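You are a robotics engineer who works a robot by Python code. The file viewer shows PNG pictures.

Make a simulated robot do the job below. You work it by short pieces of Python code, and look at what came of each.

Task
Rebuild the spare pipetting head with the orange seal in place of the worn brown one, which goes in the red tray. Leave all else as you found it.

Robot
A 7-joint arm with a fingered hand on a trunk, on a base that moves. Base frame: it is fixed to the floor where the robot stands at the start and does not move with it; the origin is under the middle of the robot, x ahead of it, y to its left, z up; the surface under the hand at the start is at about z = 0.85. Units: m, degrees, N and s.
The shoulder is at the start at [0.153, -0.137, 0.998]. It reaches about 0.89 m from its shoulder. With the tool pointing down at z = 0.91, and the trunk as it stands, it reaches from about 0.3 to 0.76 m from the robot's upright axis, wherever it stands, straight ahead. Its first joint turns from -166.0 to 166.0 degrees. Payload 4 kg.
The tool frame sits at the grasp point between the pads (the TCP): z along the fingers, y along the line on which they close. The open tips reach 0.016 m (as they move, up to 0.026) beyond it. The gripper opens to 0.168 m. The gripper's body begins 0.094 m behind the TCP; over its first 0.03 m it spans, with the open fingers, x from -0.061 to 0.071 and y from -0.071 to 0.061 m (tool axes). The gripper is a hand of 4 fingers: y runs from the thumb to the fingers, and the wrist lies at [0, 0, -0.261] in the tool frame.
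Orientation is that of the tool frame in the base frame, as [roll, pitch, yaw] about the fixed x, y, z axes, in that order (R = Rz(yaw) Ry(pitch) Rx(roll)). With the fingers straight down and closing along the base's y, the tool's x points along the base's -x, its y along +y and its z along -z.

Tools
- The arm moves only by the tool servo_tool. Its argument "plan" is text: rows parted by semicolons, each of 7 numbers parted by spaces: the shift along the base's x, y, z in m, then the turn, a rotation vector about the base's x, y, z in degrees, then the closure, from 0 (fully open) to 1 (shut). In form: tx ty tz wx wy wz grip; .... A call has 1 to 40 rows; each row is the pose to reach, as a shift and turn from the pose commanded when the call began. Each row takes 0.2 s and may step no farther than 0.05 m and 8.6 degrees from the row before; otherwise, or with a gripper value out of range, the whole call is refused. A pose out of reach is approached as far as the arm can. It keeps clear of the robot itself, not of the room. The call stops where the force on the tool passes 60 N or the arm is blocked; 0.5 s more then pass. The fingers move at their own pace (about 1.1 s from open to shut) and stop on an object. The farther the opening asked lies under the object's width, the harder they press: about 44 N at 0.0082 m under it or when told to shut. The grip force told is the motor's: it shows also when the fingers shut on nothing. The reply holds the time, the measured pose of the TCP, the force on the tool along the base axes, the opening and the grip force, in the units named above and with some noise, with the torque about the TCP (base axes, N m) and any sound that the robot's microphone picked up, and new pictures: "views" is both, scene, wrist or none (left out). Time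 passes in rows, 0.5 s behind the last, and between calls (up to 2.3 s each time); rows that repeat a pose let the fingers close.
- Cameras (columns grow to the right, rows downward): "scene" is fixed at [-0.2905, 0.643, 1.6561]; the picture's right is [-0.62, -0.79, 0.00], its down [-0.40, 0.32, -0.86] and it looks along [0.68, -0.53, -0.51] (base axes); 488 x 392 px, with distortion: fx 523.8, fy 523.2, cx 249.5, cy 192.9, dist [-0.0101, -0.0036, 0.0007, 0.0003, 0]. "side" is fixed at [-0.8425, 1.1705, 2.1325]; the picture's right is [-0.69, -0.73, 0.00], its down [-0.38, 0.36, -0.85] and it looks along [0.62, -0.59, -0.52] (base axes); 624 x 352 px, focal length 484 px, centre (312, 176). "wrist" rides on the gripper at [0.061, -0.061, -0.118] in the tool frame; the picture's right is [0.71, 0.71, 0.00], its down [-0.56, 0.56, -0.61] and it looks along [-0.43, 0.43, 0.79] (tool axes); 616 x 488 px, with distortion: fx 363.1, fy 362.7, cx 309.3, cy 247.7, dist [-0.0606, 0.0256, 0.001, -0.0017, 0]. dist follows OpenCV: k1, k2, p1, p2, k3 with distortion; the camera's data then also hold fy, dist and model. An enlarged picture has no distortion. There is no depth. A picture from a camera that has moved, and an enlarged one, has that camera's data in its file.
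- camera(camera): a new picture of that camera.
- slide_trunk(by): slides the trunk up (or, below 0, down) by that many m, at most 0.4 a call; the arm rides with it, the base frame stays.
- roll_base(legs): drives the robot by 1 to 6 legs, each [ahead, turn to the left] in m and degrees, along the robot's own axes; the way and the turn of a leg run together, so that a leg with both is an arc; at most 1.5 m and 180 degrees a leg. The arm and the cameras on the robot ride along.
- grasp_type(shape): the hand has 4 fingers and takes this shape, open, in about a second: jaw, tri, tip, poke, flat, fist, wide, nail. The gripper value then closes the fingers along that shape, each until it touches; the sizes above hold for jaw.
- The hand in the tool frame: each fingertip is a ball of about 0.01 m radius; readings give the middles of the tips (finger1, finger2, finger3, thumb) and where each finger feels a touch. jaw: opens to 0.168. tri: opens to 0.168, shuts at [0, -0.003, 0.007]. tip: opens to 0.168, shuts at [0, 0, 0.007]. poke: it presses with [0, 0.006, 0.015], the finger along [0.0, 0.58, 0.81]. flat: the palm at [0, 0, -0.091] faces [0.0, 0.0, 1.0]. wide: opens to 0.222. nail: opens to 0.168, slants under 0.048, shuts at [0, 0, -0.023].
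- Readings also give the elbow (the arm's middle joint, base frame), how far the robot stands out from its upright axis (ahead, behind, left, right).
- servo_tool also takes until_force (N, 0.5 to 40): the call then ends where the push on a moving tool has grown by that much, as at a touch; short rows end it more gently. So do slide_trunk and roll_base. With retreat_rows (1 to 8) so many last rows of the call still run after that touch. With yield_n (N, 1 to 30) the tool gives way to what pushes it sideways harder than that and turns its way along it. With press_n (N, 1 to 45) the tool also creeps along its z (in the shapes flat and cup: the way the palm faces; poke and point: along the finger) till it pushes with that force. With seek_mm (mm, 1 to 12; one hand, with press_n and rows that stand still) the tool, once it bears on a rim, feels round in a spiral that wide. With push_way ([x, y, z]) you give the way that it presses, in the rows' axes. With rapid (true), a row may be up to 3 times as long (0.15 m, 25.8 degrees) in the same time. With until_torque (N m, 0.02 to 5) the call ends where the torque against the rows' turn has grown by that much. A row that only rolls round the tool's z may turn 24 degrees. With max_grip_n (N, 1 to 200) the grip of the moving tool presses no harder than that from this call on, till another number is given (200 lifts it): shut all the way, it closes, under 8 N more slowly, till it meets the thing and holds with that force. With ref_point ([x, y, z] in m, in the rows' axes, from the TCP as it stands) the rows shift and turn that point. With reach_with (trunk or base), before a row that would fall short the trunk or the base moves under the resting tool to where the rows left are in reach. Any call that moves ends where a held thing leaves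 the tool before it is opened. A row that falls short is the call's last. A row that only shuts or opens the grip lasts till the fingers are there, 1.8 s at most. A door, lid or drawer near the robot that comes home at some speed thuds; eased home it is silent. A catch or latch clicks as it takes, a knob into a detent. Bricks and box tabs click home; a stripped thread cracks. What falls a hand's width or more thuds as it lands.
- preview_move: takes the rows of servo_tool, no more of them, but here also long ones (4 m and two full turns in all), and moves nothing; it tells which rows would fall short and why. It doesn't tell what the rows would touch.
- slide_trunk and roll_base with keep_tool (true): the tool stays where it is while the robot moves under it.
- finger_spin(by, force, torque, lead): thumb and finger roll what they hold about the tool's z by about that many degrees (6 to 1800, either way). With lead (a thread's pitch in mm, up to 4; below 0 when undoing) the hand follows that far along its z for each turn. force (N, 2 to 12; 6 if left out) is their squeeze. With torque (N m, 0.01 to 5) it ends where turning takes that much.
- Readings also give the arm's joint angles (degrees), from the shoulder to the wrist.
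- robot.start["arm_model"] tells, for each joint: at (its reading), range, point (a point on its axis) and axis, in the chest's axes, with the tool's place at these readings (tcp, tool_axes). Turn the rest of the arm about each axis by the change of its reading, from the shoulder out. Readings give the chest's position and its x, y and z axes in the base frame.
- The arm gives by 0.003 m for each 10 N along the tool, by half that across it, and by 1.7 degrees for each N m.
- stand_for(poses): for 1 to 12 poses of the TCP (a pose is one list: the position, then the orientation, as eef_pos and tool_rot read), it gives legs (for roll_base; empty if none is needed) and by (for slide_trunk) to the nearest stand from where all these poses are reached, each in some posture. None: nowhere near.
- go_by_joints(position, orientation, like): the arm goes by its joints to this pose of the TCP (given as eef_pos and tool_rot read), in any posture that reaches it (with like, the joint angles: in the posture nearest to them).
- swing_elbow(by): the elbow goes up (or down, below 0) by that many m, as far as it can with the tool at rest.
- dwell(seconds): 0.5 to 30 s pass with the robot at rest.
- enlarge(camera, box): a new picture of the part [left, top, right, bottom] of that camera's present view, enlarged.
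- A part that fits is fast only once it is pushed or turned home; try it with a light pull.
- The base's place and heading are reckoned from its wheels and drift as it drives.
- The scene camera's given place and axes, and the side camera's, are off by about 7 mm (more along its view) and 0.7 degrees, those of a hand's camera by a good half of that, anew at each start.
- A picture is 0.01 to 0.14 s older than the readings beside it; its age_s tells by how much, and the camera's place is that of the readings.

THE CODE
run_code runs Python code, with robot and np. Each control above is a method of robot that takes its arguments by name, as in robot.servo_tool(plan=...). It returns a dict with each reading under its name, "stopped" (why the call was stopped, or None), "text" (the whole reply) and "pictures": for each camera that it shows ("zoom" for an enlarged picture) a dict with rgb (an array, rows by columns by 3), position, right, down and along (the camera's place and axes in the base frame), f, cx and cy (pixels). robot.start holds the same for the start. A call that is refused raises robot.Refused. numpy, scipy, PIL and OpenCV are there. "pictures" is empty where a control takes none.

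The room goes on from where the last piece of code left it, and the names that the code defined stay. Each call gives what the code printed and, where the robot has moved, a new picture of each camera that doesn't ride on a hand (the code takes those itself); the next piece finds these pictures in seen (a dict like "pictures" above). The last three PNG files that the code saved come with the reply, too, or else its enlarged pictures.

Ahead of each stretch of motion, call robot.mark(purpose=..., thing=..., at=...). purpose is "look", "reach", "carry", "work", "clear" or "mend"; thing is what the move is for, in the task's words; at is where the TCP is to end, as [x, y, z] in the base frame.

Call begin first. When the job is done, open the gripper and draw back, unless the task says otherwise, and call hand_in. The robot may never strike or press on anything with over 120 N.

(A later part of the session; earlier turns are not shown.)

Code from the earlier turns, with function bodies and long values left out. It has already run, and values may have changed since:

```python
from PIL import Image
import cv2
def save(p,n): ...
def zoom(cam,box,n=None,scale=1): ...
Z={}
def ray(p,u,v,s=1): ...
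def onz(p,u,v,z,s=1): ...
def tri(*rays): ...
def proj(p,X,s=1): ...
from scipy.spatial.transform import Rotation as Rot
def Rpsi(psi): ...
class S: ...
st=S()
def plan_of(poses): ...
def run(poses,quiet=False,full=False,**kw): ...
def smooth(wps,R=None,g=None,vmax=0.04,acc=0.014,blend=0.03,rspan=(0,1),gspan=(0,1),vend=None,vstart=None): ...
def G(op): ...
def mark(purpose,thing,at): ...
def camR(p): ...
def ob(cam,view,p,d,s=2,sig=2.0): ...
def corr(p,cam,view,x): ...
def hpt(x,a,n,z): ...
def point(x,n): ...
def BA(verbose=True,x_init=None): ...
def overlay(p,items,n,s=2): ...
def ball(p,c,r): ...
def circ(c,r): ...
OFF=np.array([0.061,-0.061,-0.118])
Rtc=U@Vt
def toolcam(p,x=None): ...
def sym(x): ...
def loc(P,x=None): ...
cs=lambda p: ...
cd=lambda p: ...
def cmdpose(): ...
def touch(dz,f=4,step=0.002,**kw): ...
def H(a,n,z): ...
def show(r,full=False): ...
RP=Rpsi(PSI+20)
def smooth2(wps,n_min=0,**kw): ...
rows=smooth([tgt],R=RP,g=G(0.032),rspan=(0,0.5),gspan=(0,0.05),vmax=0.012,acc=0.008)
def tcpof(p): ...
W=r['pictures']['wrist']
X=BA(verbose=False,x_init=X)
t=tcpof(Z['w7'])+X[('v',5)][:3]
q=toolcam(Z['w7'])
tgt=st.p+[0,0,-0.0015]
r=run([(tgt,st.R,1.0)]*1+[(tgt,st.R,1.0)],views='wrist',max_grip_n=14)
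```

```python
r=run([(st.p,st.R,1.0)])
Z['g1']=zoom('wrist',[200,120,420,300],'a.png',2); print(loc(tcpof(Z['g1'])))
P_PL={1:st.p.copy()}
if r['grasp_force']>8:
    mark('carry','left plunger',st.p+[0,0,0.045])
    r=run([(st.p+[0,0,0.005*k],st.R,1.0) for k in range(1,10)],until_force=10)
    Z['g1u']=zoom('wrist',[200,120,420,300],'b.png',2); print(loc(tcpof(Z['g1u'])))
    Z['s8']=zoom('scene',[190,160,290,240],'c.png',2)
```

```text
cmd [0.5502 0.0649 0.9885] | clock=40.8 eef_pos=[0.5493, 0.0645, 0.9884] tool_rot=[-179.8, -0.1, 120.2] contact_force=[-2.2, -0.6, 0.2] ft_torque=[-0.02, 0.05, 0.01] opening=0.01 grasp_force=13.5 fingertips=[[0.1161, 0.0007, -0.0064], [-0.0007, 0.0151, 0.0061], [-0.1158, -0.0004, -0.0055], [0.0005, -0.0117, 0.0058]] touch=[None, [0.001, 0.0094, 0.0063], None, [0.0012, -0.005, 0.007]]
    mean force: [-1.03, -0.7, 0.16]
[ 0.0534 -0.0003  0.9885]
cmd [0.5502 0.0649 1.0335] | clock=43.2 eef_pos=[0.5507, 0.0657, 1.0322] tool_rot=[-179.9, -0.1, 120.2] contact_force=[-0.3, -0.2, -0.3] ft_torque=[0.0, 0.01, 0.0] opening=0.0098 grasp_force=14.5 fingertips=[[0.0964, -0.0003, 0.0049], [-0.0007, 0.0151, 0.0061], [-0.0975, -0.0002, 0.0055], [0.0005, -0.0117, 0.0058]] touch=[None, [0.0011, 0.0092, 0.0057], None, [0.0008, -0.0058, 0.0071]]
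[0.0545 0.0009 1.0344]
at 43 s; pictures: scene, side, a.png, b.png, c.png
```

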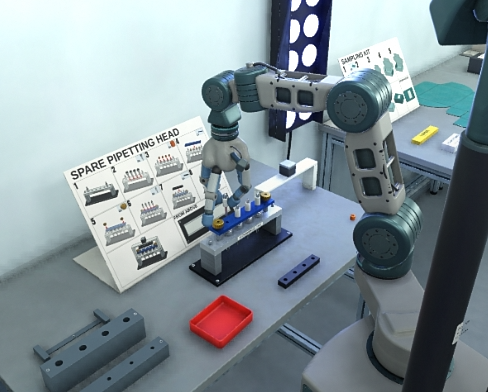

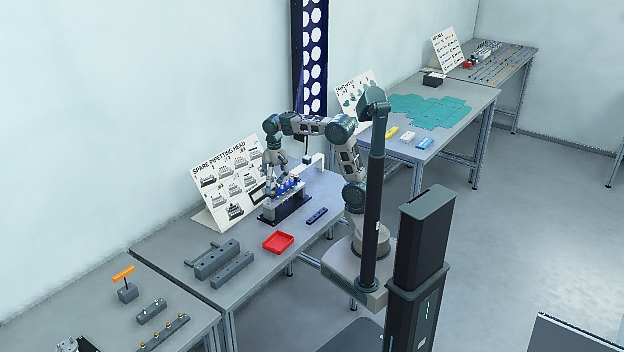

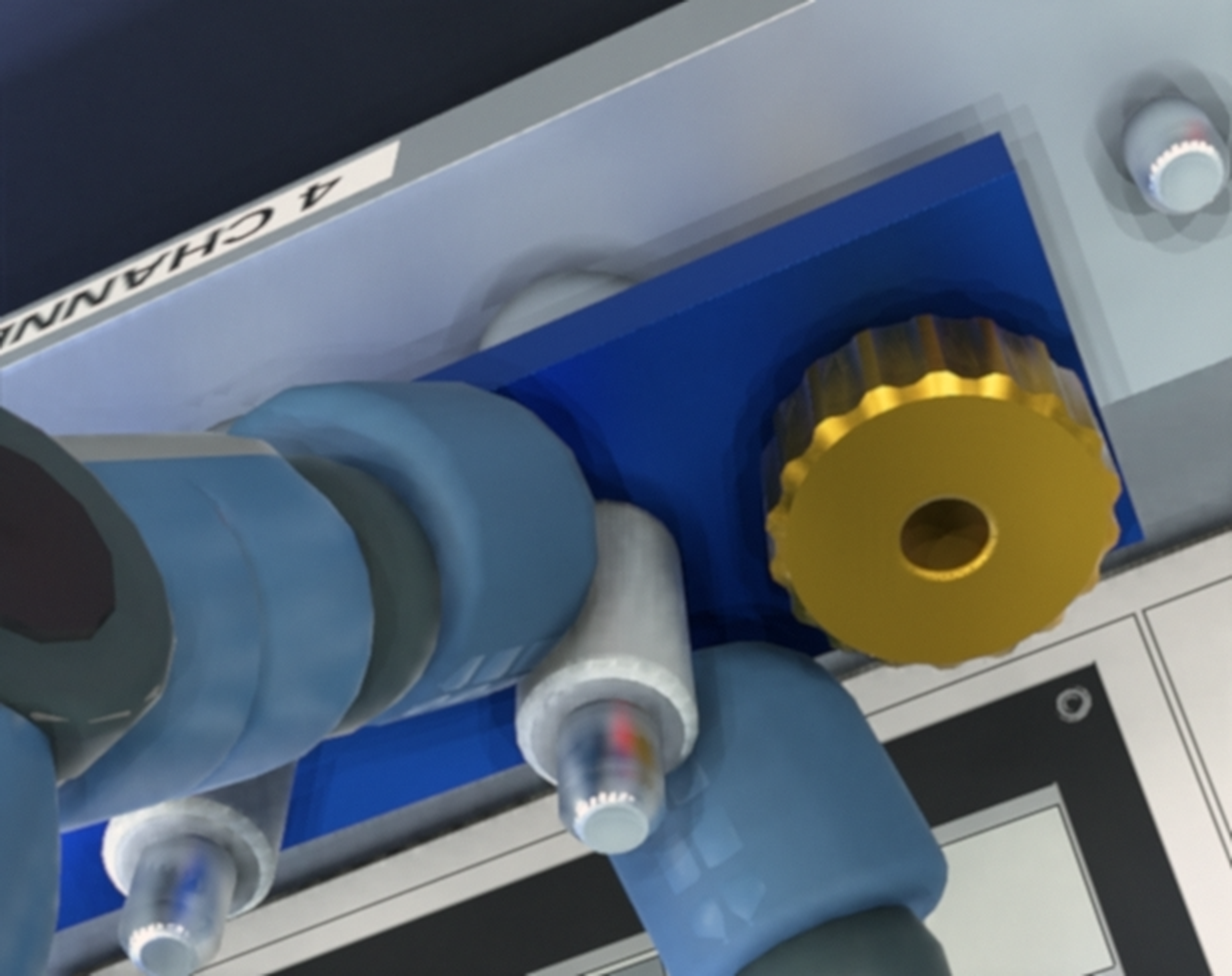

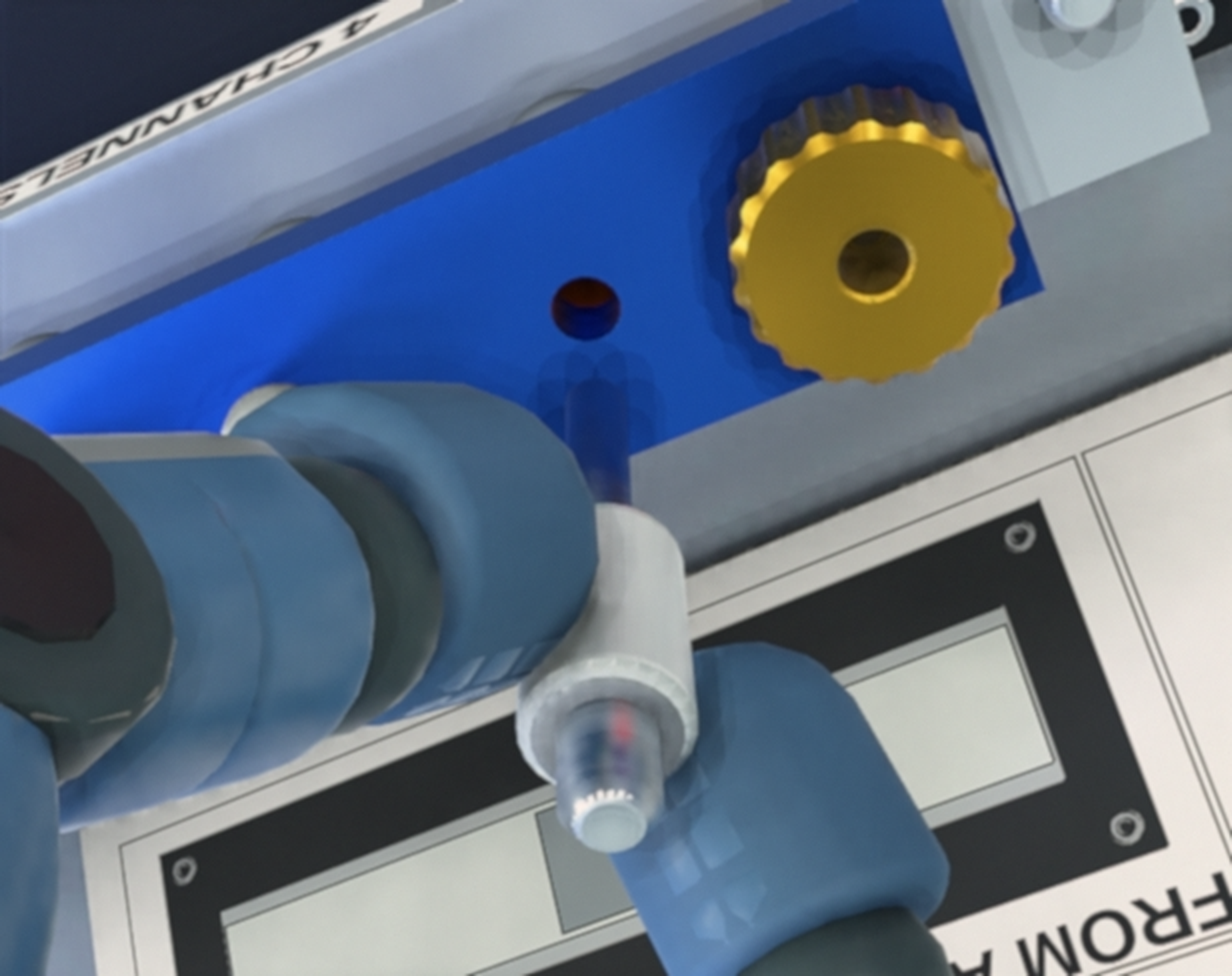

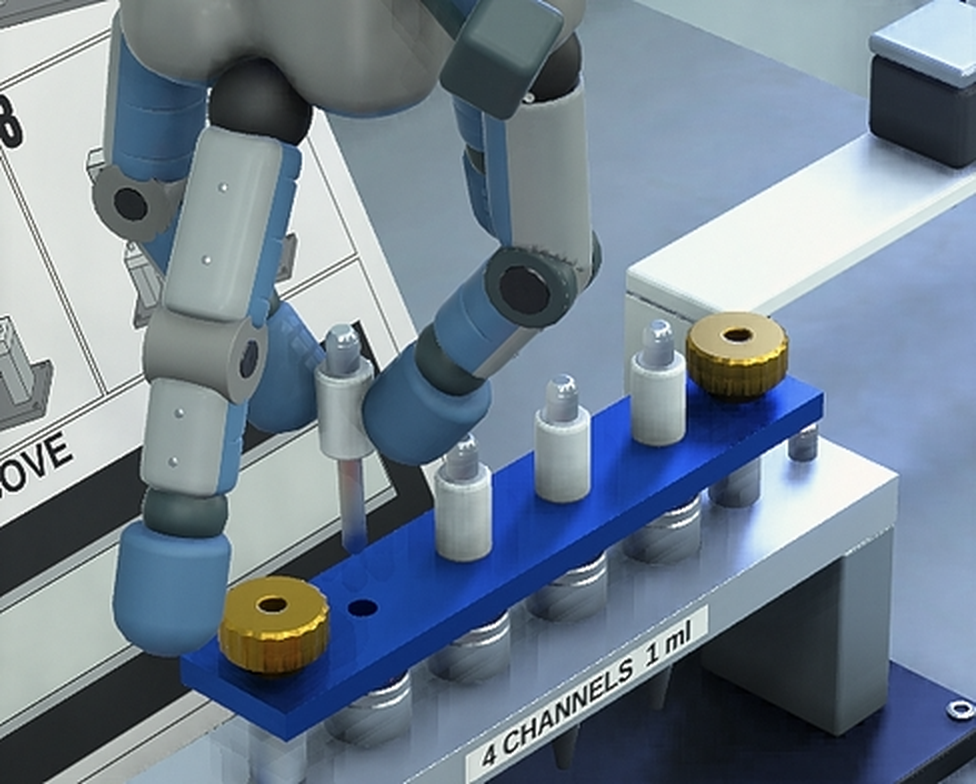

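```python
def enh(p,n,box=None,s=2,gamma=0.55):
    a=p['rgb'].astype(float)/255
    if box: a=a[box[1]//2:box[3]//2,box[0]//2:box[2]//2]
    a=np.clip(a,0,1)**gamma
    lo,hi=np.percentile(a,0.5),np.percentile(a,99.5); a=np.clip((a-lo)/(hi-lo),0,1)
    Image.fromarray(cv2.resize((a*255).astype(np.uint8),None,fx=s,fy=s,interpolation=cv2.INTER_CUBIC)).save(n)
t=tcpof(Z['g1u'])
qw=corr(Z['g1u'],'wrist',None,X); qs=cs(Z['s8'])
print('hole',loc(onz(qw,586,309,X['m_blue'][2],2)),'dia',np.linalg.norm(onz(qw,552,309,0.9673,2)-onz(qw,621,309,0.9673,2)))
print('hole scene',loc(onz(qs,362,608,0.9673,2)))
print('top',loc(tri(ray(qw,611,829,2),ray(qs,341,329,2))[0]),tri(ray(qw,611,829,2),ray(qs,341,329,2))[1])
q=toolcam(Z['g1u']); print('top tool',onz(q,611,829,-0.0109,2))
Z['r1']=zoom('scene',[70,320,180,392],'c.png',2)
enh(Z['g1u'],'a.png',box=(450,240,750,540),s=6)
```

```text
hole [0.055  0.0001 0.9672] dia 0.007168088038763715
hole scene [ 0.0546 -0.0002  0.9673]
top [0.0562 0.0034 1.0455] [0.00016555403625506803, 0.00016555403625511156]
top tool [ 0.0003  0.0035 -0.0109]
at 43 s; pictures: c.png, a.png
```

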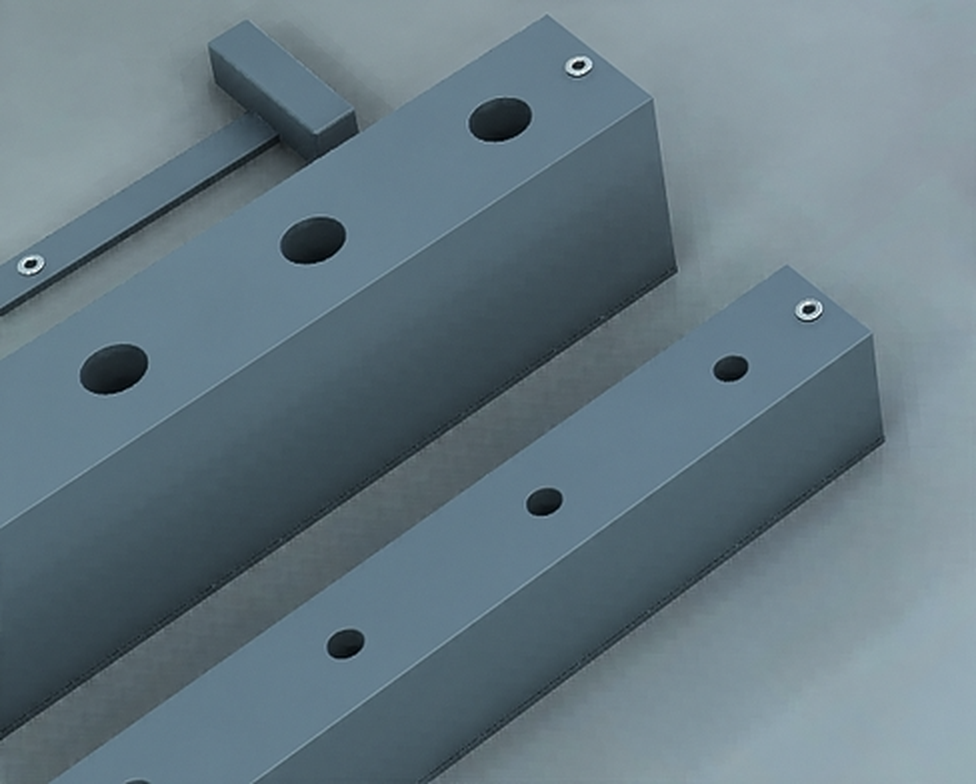

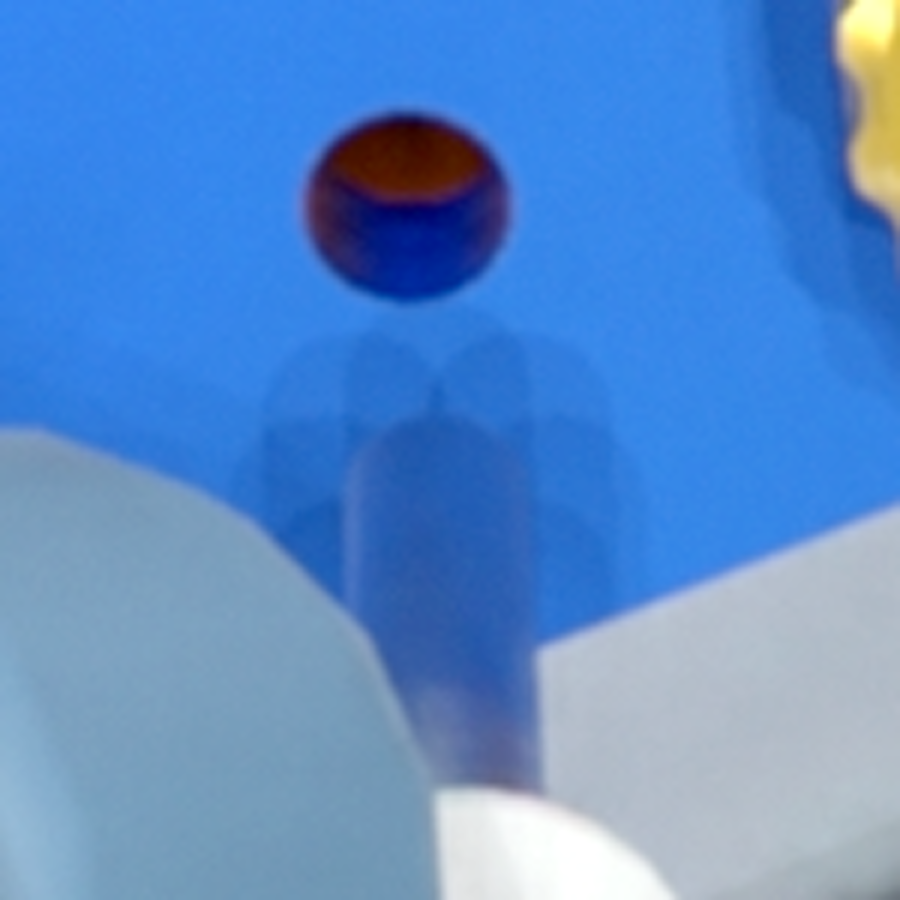

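```python
def intool(P,p): return st.R.T@(P-tcpof(p))
E,e=tri(ray(qw,595.7,408,2),ray(qs,354,541,2)); T,_=tri(ray(qw,611,829,2),ray(qs,341,329,2))
print(e,'end',intool(E,Z['g1u']),'top',intool(T,Z['g1u']),np.linalg.norm(T-E))
q=cs(Z['r1'])
def height(q,uvb,uvt,z0=0.8495):
    B=onz(q,*uvb,z0,2); o,d=ray(q,*uvt,2); s=(B[:2]-o[:2])@d[:2]/(d[:2]@d[:2]); return B,(o+s*d)
B,T_=height(q,(885,439),(872,335)); print(loc(B),loc(T_)); zs=T_[2]
B,T_=height(q,(678,270),(653,99)); print(loc(B),loc(T_)); zb=T_[2]
for uv in [(731,368),(544,502),(345,644),(788,265),(809,310)]: print('small',loc(onz(q,*uv,zs,2)))
print('dia',np.linalg.norm(onz(q,526,504,zs,2)-onz(q,563,500,zs,2)))
for uv in [(500,120),(313,241),(114,369),(547,15)]: print('big',loc(onz(q,*uv,zb,2)))
B,T_=height(q,(213,83),(208,45)); print('rest',loc(B),loc(T_))
for uv in [(246,20),(354,111),(315,136)]: print('rest',loc(onz(q,*uv,T_[2],2)))
```

```text
[0.00011266475294416976, 0.00011266475294436393] end [0.001  0.0006 0.0477] top [ 0.0007  0.0029 -0.0111] 0.05892354547853321
[ 0.347  -0.1247  0.8495] [ 0.3473 -0.1245  0.8826]
[ 0.3469 -0.0501  0.8495] [ 0.3472 -0.0499  0.9041]
small [ 0.3744 -0.1091  0.8826]
small [ 0.4246 -0.1092  0.8826]
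small [ 0.4746 -0.1091  0.8826]
small [ 0.3467 -0.0947  0.8826]
small [ 0.3521 -0.1086  0.8826]
dia 0.007723927491997559
big [ 0.3748 -0.0298  0.9041]
big [ 0.4248 -0.0298  0.9041]
big [ 0.4746 -0.0297  0.9041]
big [ 0.3471 -0.01    0.9041]
rest [0.386  0.0824 0.8495] [0.3854 0.0822 0.8619]
rest [0.3742 0.0828 0.8619]
rest [0.3744 0.0372 0.8619]
rest [0.3855 0.0371 0.8619]
at 43 s; pictures: none, as the robot has not moved
```

```python
def upright(Rb,top,end):
    d=Rb@(np.array(end)-np.array(top)); d/=np.linalg.norm(d); c=np.cross(d,[0,0,-1.]); s=np.linalg.norm(c)
    return Rot.from_rotvec(c/s*np.arcsin(s)).as_matrix()@Rb if s>1e-6 else Rb
held=dict(top=np.array([0.0006,0.0031,-0.011]),end=np.array([0.001,0.0006,0.0477]))
ZR=0.8826; RA={1:0.5245,2:0.4745,3:0.4245,4:0.3745}; RN=-0.109
Rk=upright(RP,held['top'],held['end'])
tgt=hpt(X,RA[1],RN,ZR+0.003+0.007)-Rk@held['end']
mark('carry','left plunger',tgt-[0,0,0.037])
rows=smooth([st.p+[0,0,0.015],np.r_[tgt[:2],1.02],tgt],R=Rk,blend=[0.012,0.08],vend=0.009)
print(len(rows),robot.preview_move(plan=plan_of(rows))['text'][:80])
print([tuple(np.round(loc(p),3)) for p,_,_ in rows[:4]])
r=run(rows)
Z['k']=zoom('wrist',[220,120,400,280],'a.png',2); print(loc(tcpof(Z['k'])),loc(st.p))
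save(robot.camera(camera='wrist')['pictures']['wrist'],'b.png')
Z['ks']=zoom('scene',[60,325,145,392],'c.png',2)
```

```text
18 every row is in reach
fingertips at the last pose, as now bent (base frame): [[0
[(np.float64(0.054), np.float64(-0.001), np.float64(1.041)), (np.float64(0.07), np.float64(-0.004), np.float64(1.048)), (np.float64(0.102), np.float64(-0.012), np.float64(1.046)), (np.float64(0.139), np.float64(-0.021), np.float64(1.043))]
cmd [0.3591 0.5074 0.9402] | clock=47.2 eef_pos=[0.3594, 0.5099, 0.9398] tool_rot=[177.5, 0.5, 120.1] contact_force=[-0.8, 0.3, -0.2] ft_torque=[0.01, 0.05, 0.02] opening=0.0099 grasp_force=13.9 fingertips=[[0.0964, -0.0003, 0.0049], [-0.0007, 0.0151, 0.0061], [-0.0975, -0.0002, 0.0055], [0.0005, -0.0117, 0.0058]] touch=[None, [0.0016, 0.0091, 0.0062], None, [0.0011, -0.0055, 0.0071]]
[ 0.526  -0.1103  0.9397] [ 0.523  -0.1112  0.9402]
at 47 s; pictures: scene, side, a.png, b.png, c.png
```

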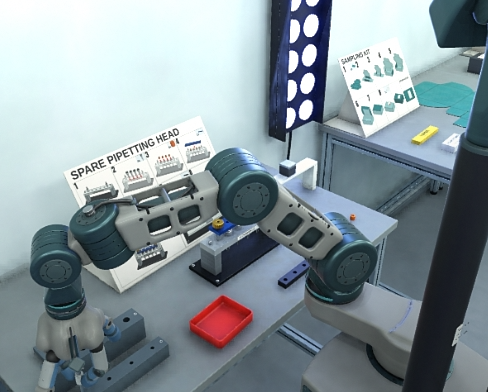

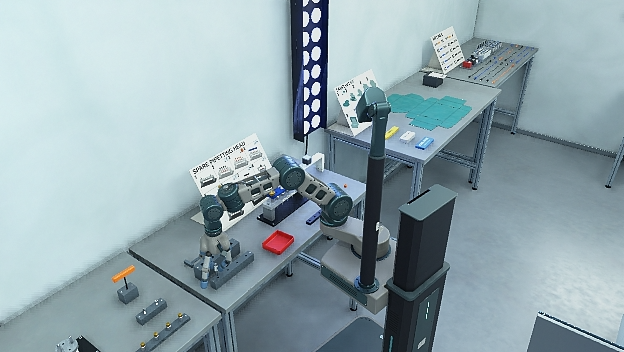

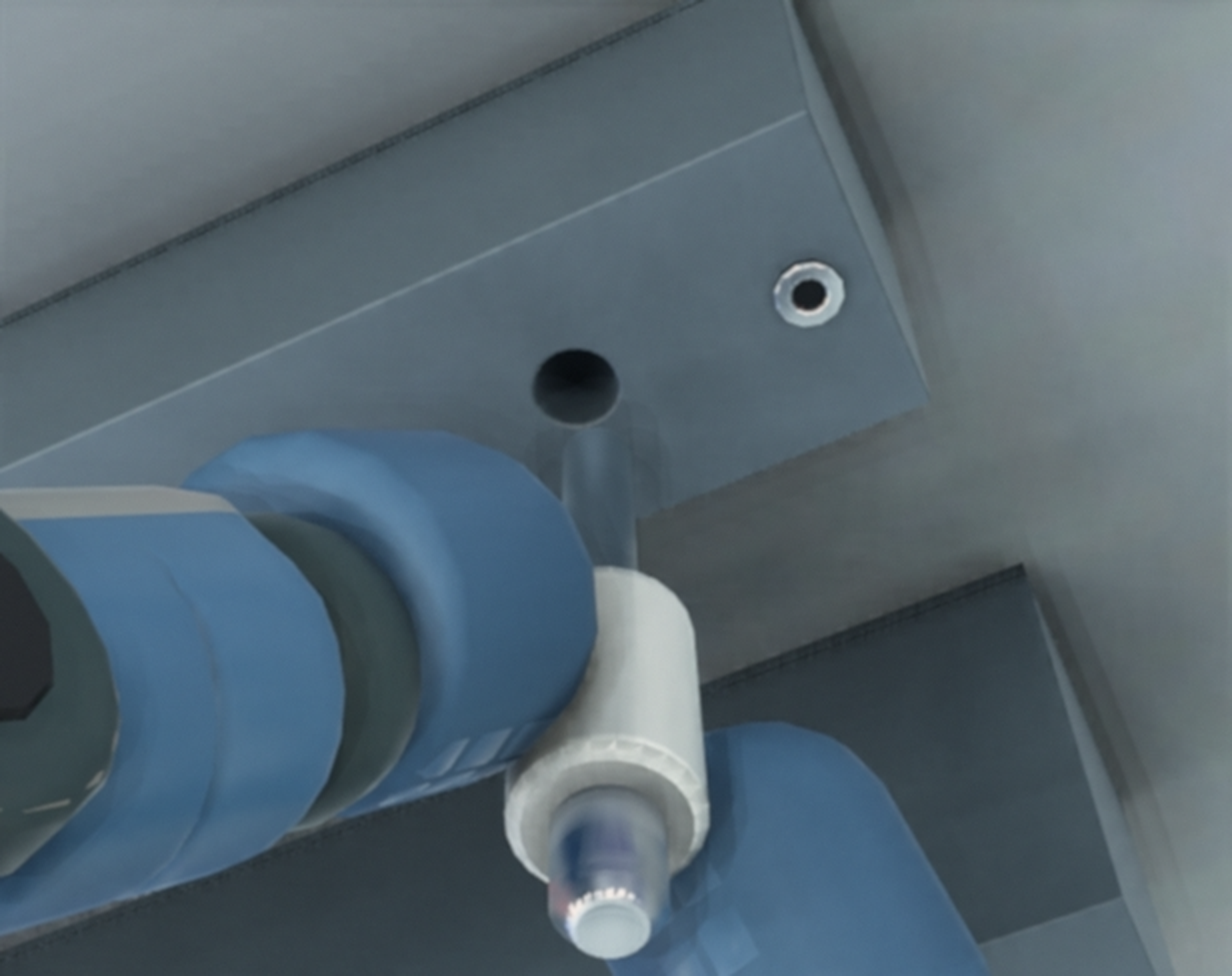

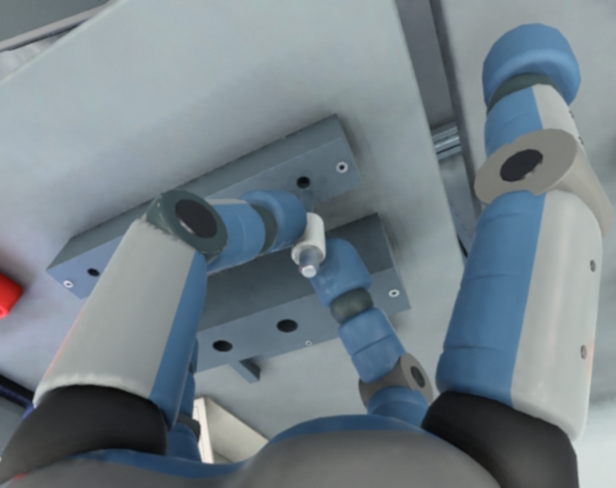

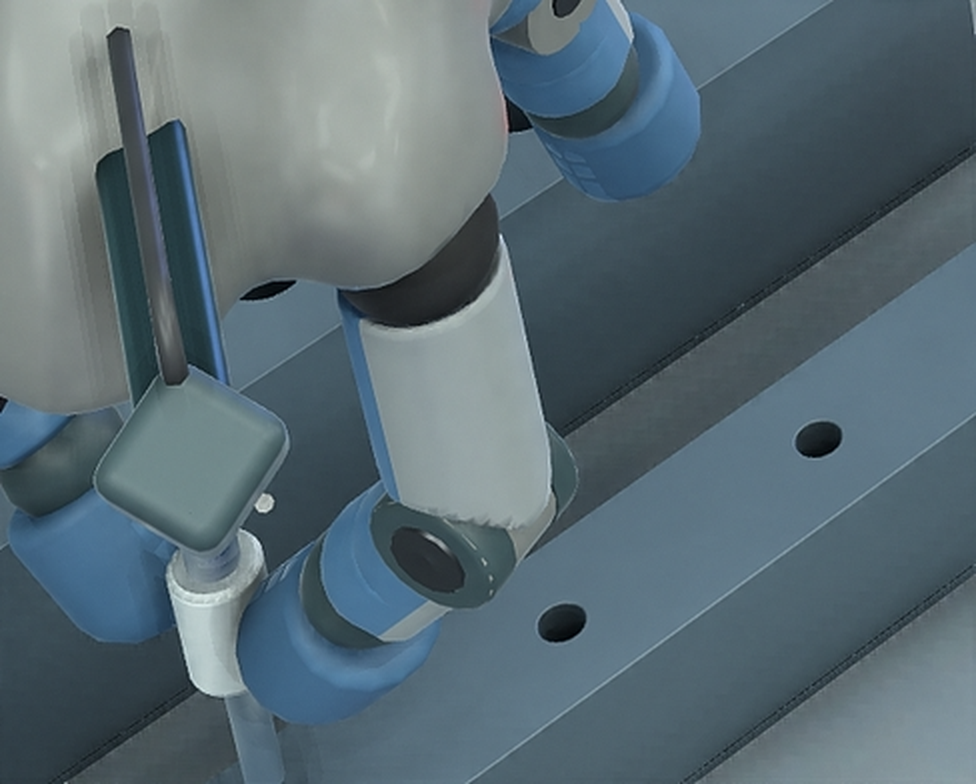

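```python
def Rof(p): return camR(p)@Rtc.T
def pose_of(p):
    R=Rof(p); return p['position']-R@OFF,R
def offset(p,uv,z,pt):
    """world offset from the tool point pt to the picture point uv at height z"""
    q=corr(p,'wrist',None,X); t,R=pose_of(p); h=onz(q,*uv,z,2); return h-(t+R@pt),h
d,h=offset(Z['k'],(576,386),ZR,held['end']); print(d,loc(h))
q=corr(Z['k'],'wrist',None,X); t,R=pose_of(Z['k'])
print(proj(q,[t+R@held['end'],t+R@held['top']],2), Rot.from_matrix(R@st.R.T).as_rotvec(degrees=True))
print([loc(onz(q,*uv,ZR,2)) for uv in [(809,294),(807,111),(928,404)]])
B,T_=height(q,(1022,565),(1120,899)); print(loc(B),loc(T_))
```

```text
[-0.0015 -0.0009 -0.0096] [ 0.5267 -0.1096  0.8826]
[[591.8008 454.4867]
 [609.5233 928.2642]] [-0.0834 -0.0441 -0.0094]
[array([ 0.5486, -0.109 ,  0.8826]), array([ 0.5545, -0.1243,  0.8826]), array([ 0.5542, -0.0943,  0.8826])]
[ 0.5546 -0.0502  0.8495] [ 0.5543 -0.0502  0.9049]
at 47 s; pictures: none, as the robot has not moved
```

```python
def guarded(poses,f=3,**kw):
    t0=cmdpose(); p0=st.p.copy()
    r=run(poses,quiet=True,until_force=f,**kw)
    if r['stopped']: st.p=p0+(cmdpose()-t0).mean(0)
    show(r); return r
def down(dxy,dz,f=3,step=0.004,first=0.002,**kw):
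    p=st.p+[dxy[0],dxy[1],0]; n=int(np.ceil((abs(dz)-first)/step))
    zs=[first]+list(first+(abs(dz)-first)*np.arange(1,n+1)/n)
    return guarded([(p-[0,0,z],st.R,st.g) for z in zs],f,**kw)
r=down(d[:2],0.039)
Z['k2']=zoom('wrist',[220,120,400,280],'a.png',2); print(loc(tcpof(Z['k2'])),loc(st.p))
zoom('scene',[60,325,145,392],'c.png',2);
```

```text
cmd [0.3577 0.5065 0.9033] | clock=50.2 eef_pos=[0.3575, 0.5076, 0.9035] tool_rot=[177.5, 0.5, 120.1] contact_force=[-0.7, 0.5, 0.9] ft_torque=[0.04, 0.03, 0.03] opening=0.0113 grasp_force=14.2 fingertips=[[0.0964, -0.0003, 0.0049], [-0.0007, 0.0151, 0.0061], [-0.0975, -0.0002, 0.0055], [0.0005, -0.0117, 0.0058]] touch=[None, [0.0006, 0.0086, 0.0052], None, [0.001, -0.0054, 0.0056]]
    stopped in row 11: the force on the tool changed by as much as was asked; the commanded pose now lies on the row's line, as far along as the tool got
[ 0.5228 -0.1112  0.9031] [ 0.5223 -0.1128  0.9033]
at 50 s; pictures: scene, side, a.png, c.png
```

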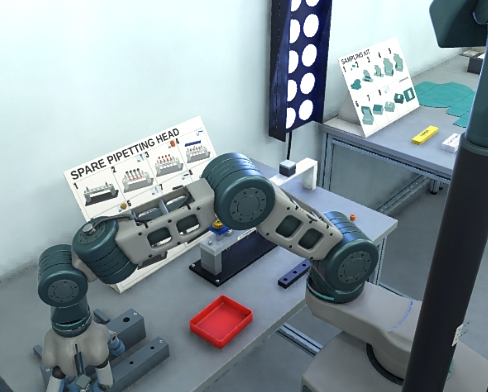

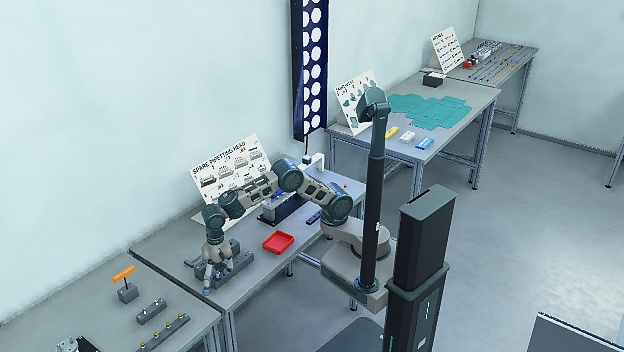

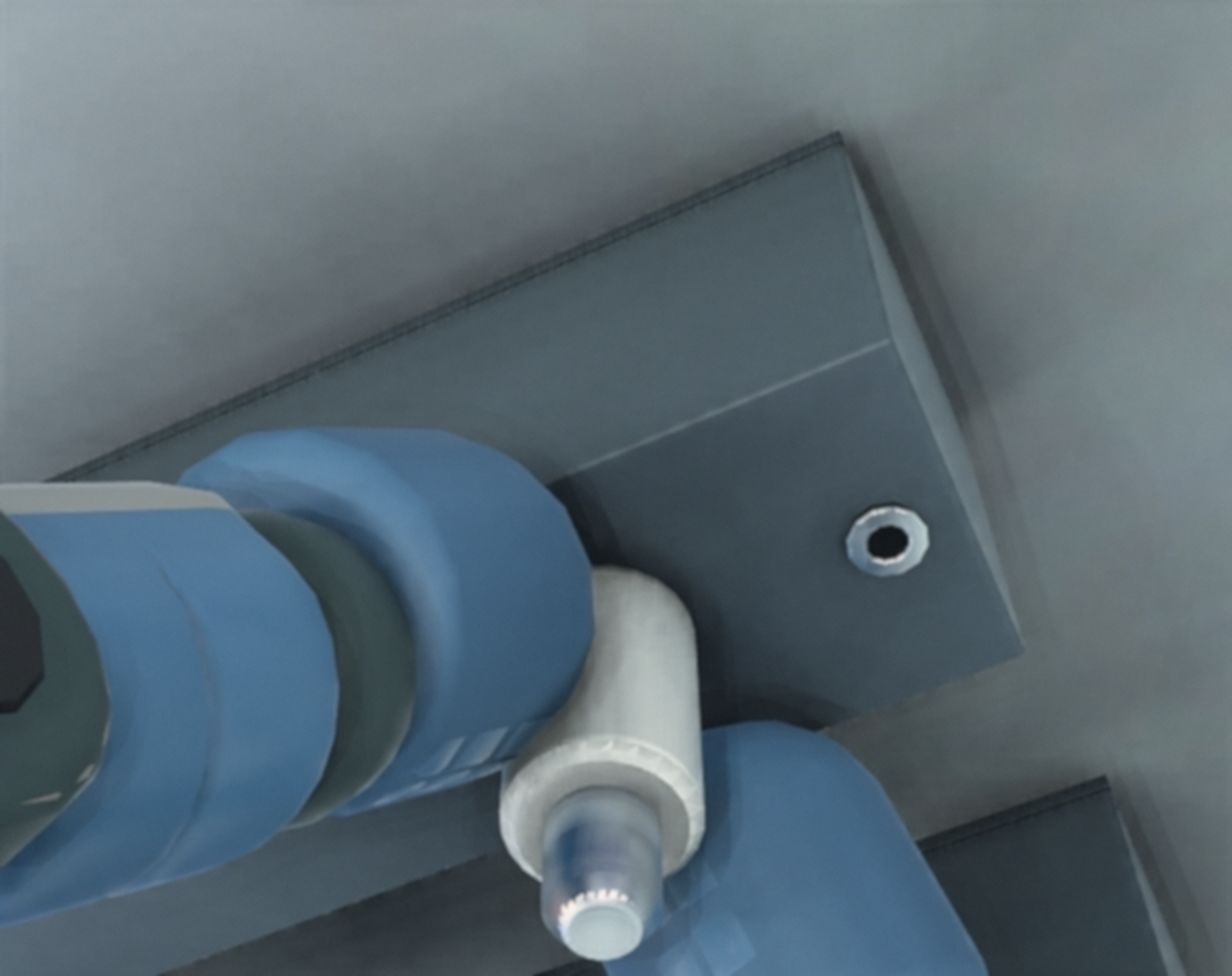

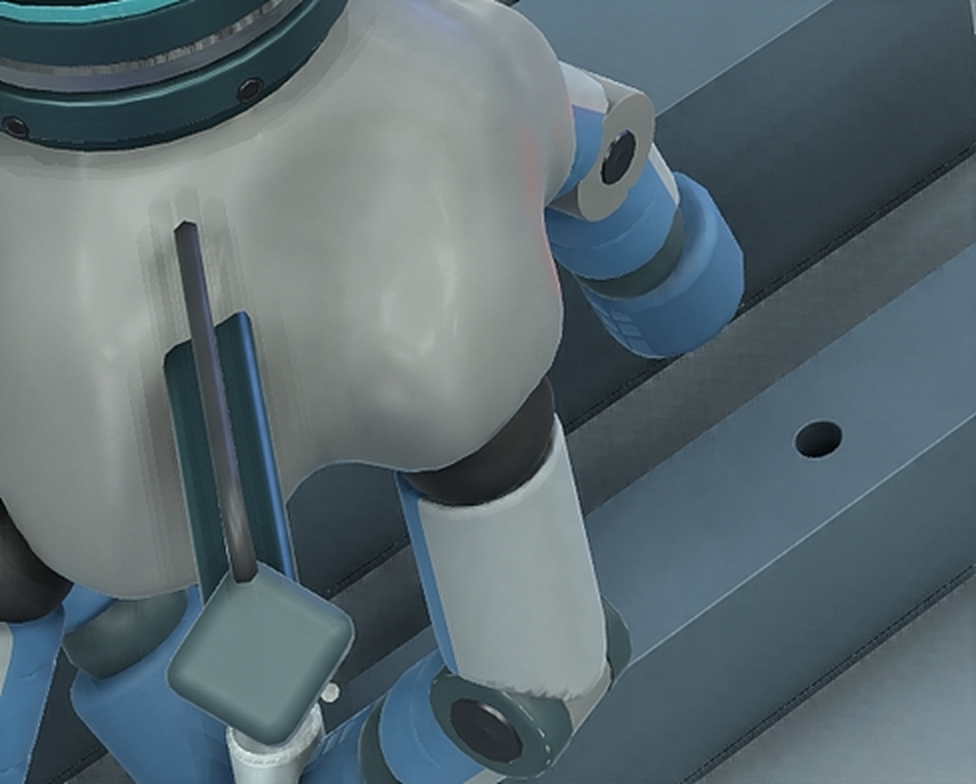

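```python
PK={1:(st.p.copy(),st.R.copy())}
def release(op=0.03,dz=0.0):
    return run([(st.p+[0,0,dz],st.R,G(op))])
PY=0.002
def pinch_at(P,R): return np.array(P)-R@np.array([0.0003,PY,0])
def travel(tgt,zc,R=None,g=None,b=(0.03,0.05),**kw):
    kw.setdefault('vend',0.008)
    return smooth([np.r_[st.p[:2],zc[0]],np.r_[tgt[:2],zc[1]],tgt],R=R,g=g,blend=list(b),**kw)
def pr(rows): print(' '.join('(%.3f %.3f %.3f)'%tuple(loc(p)) for p,_,_ in rows))
mark('clear','left plunger',st.p+[0,0,0.06])
release(0.032)
PA={1:0.054,2:0.018,3:-0.018,4:-0.054}
tgt=pinch_at(hpt(X,PA[2],0,0.9885),RP)
mark('reach','second plunger',tgt)
rows=travel(tgt,(1.02,1.065),R=RP,b=(0.06,0.04),rspan=(0.15,0.8)); pr(rows)
r=run(rows)
Z['k']=zoom('wrist',[200,120,420,300],'a.png',2); print(loc(tcpof(Z['k'])),loc(st.p))
zoom('scene',[60,325,145,392],'c.png',2);
```

```text
cmd [0.3577 0.5065 0.9033] | clock=51.5 eef_pos=[0.3576, 0.5075, 0.903] tool_rot=[177.5, 0.5, 120.1] contact_force=[-0.3, -1.2, -0.3] ft_torque=[-0.01, 0.03, 0.01] opening=0.0333 grasp_force=0.1 fingertips=[[0.1229, 0.0, -0.0105], [0.001, 0.0253, 0.0067], [-0.1218, 0.0002, -0.0117], [0.0004, -0.0259, 0.006]]
    mean force: [0.09, 0.18, 0.43]
(0.522 -0.113 0.911) (0.522 -0.113 0.932) (0.522 -0.113 0.967) (0.510 -0.110 1.004) (0.477 -0.103 1.023) (0.439 -0.095 1.027) (0.401 -0.086 1.031) (0.363 -0.078 1.034) (0.324 -0.069 1.038) (0.286 -0.061 1.041) (0.248 -0.052 1.044) (0.210 -0.044 1.048) (0.171 -0.036 1.051) (0.133 -0.027 1.055) (0.095 -0.019 1.058) (0.056 -0.010 1.061) (0.025 -0.003 1.052) (0.017 -0.002 1.025) (0.017 -0.002 1.005) (0.017 -0.002 0.993) (0.017 -0.002 0.989)
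cmd [0.5553 0.0284 0.9885] | clock=56.2 eef_pos=[0.5565, 0.0297, 0.9889] tool_rot=[180.0, -0.1, 119.9] contact_force=[-0.8, -0.1, 0.0] ft_torque=[0.02, 0.01, 0.05] opening=0.0331 grasp_force=0.1 fingertips=[[0.124, -0.0004, -0.0124], [0.001, 0.0253, 0.0067], [-0.1239, -0.0006, -0.0124], [0.0004, -0.0259, 0.006]]
[ 0.0164 -0.0011  0.9899] [ 0.017  -0.0018  0.9885]
at 56 s; pictures: scene, side, a.png, c.png
```

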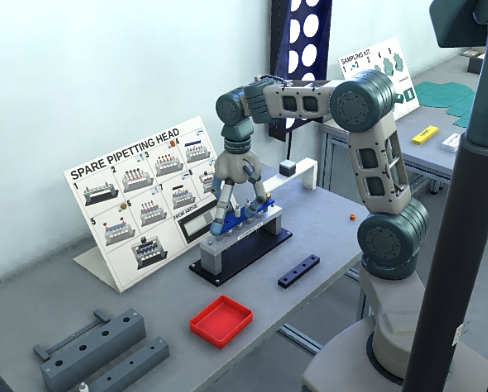

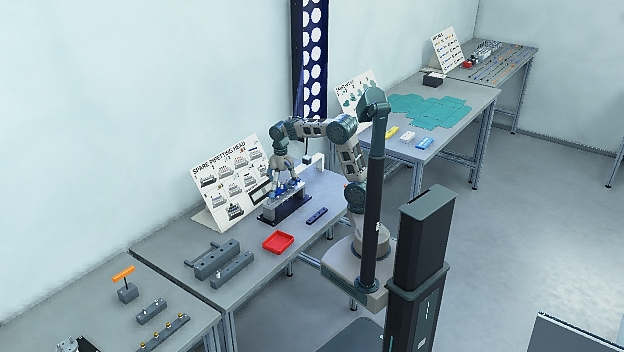

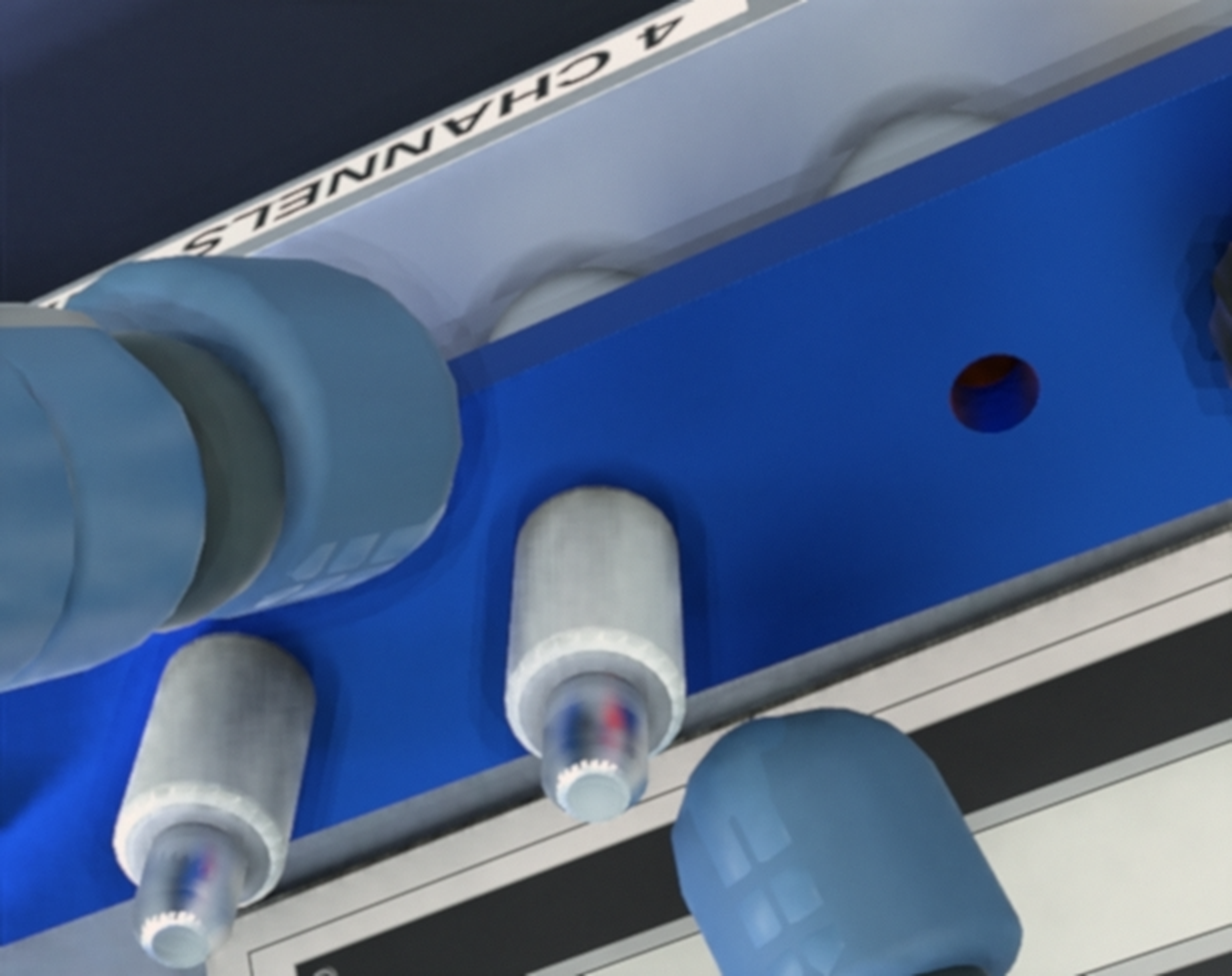

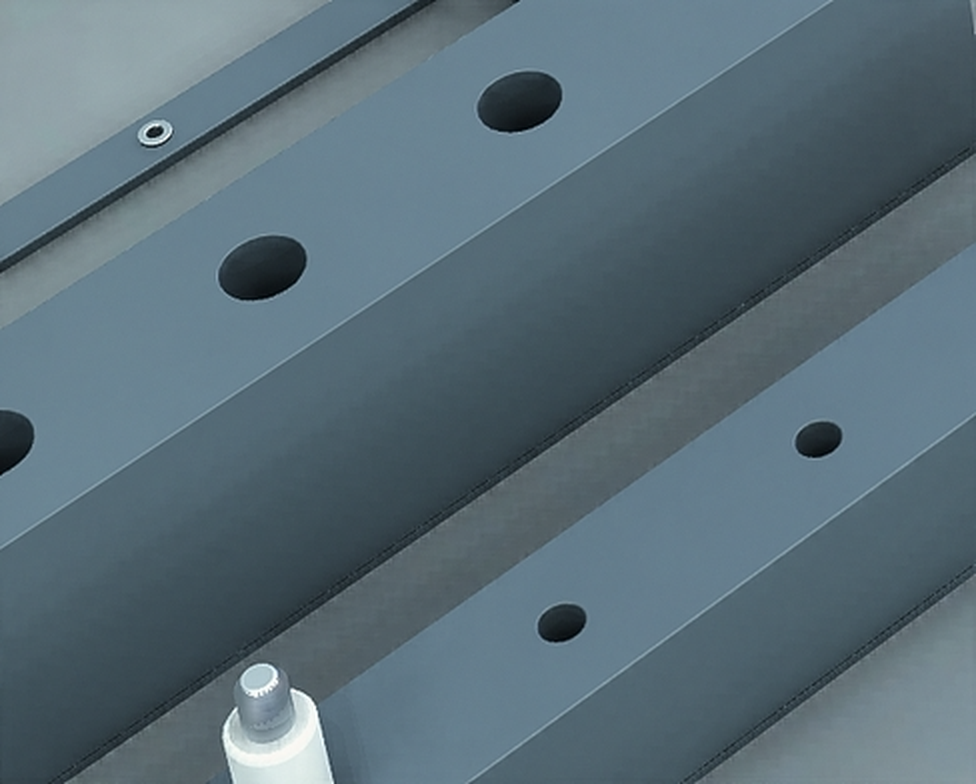

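```python
def tool_xy(p,uv,zw): 
    return onz(toolcam(p),*uv,(tcpof(p)[2]+st.p[2])/2-zw,2)
print(tool_xy(Z['k'],(595,797),0.9994))
def grip(n=14):
    r=run([(st.p,st.R,1.0)],max_grip_n=n)
    if r['grasp_force']<0.6*n: r=run([(st.p,st.R,1.0)])
    return r
r=grip(14); P_PL[2]=st.p.copy()
if r['grasp_force']>8:
    mark('carry','second plunger',st.p+[0,0,0.045])
    r=run(smooth([st.p+[0,0,0.045]],vmax=0.015,acc=0.006))
    Z['g']=zoom('wrist',[200,120,420,300],'b.png',2); print(loc(tcpof(Z['g'])))
    Z['gs']=zoom('scene',[195,160,295,240],'c.png',2)
```

```text
[ 0.0013  0.0009 -0.0102]
cmd [0.5553 0.0284 0.9885] | clock=58.0 eef_pos=[0.5565, 0.0296, 0.9886] tool_rot=[180.0, -0.1, 119.9] contact_force=[0.0, -0.3, 0.6] ft_torque=[0.0, -0.01, 0.03] opening=0.0092 grasp_force=13.9 fingertips=[[0.112, 0.0, -0.0035], [-0.0002, 0.0129, 0.0055], [-0.1128, 0.0005, -0.0042], [-0.0004, -0.013, 0.0068]] touch=[None, [0.0014, 0.0066, 0.0056], None, [0.0013, -0.0067, 0.0063]]
    mean force: [0.06, -0.2, -0.01]
cmd [0.5553 0.0284 1.0335] | clock=59.5 eef_pos=[0.5551, 0.0278, 1.033] tool_rot=[180.0, -0.1, 119.9] contact_force=[-0.3, -0.8, -0.5] ft_torque=[0.0, 0.01, 0.02] opening=0.0093 grasp_force=14.1 fingertips=[[0.1092, -0.0002, -0.0002], [-0.0002, 0.0129, 0.0055], [-0.0991, 0.0001, 0.0052], [-0.0004, -0.013, 0.0068]] touch=[None, [0.0013, 0.007, 0.0067], None, [0.0014, -0.0073, 0.0062]]
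[ 0.0156 -0.0016  1.0323]
at 60 s; pictures: scene, side, b.png, c.png
```

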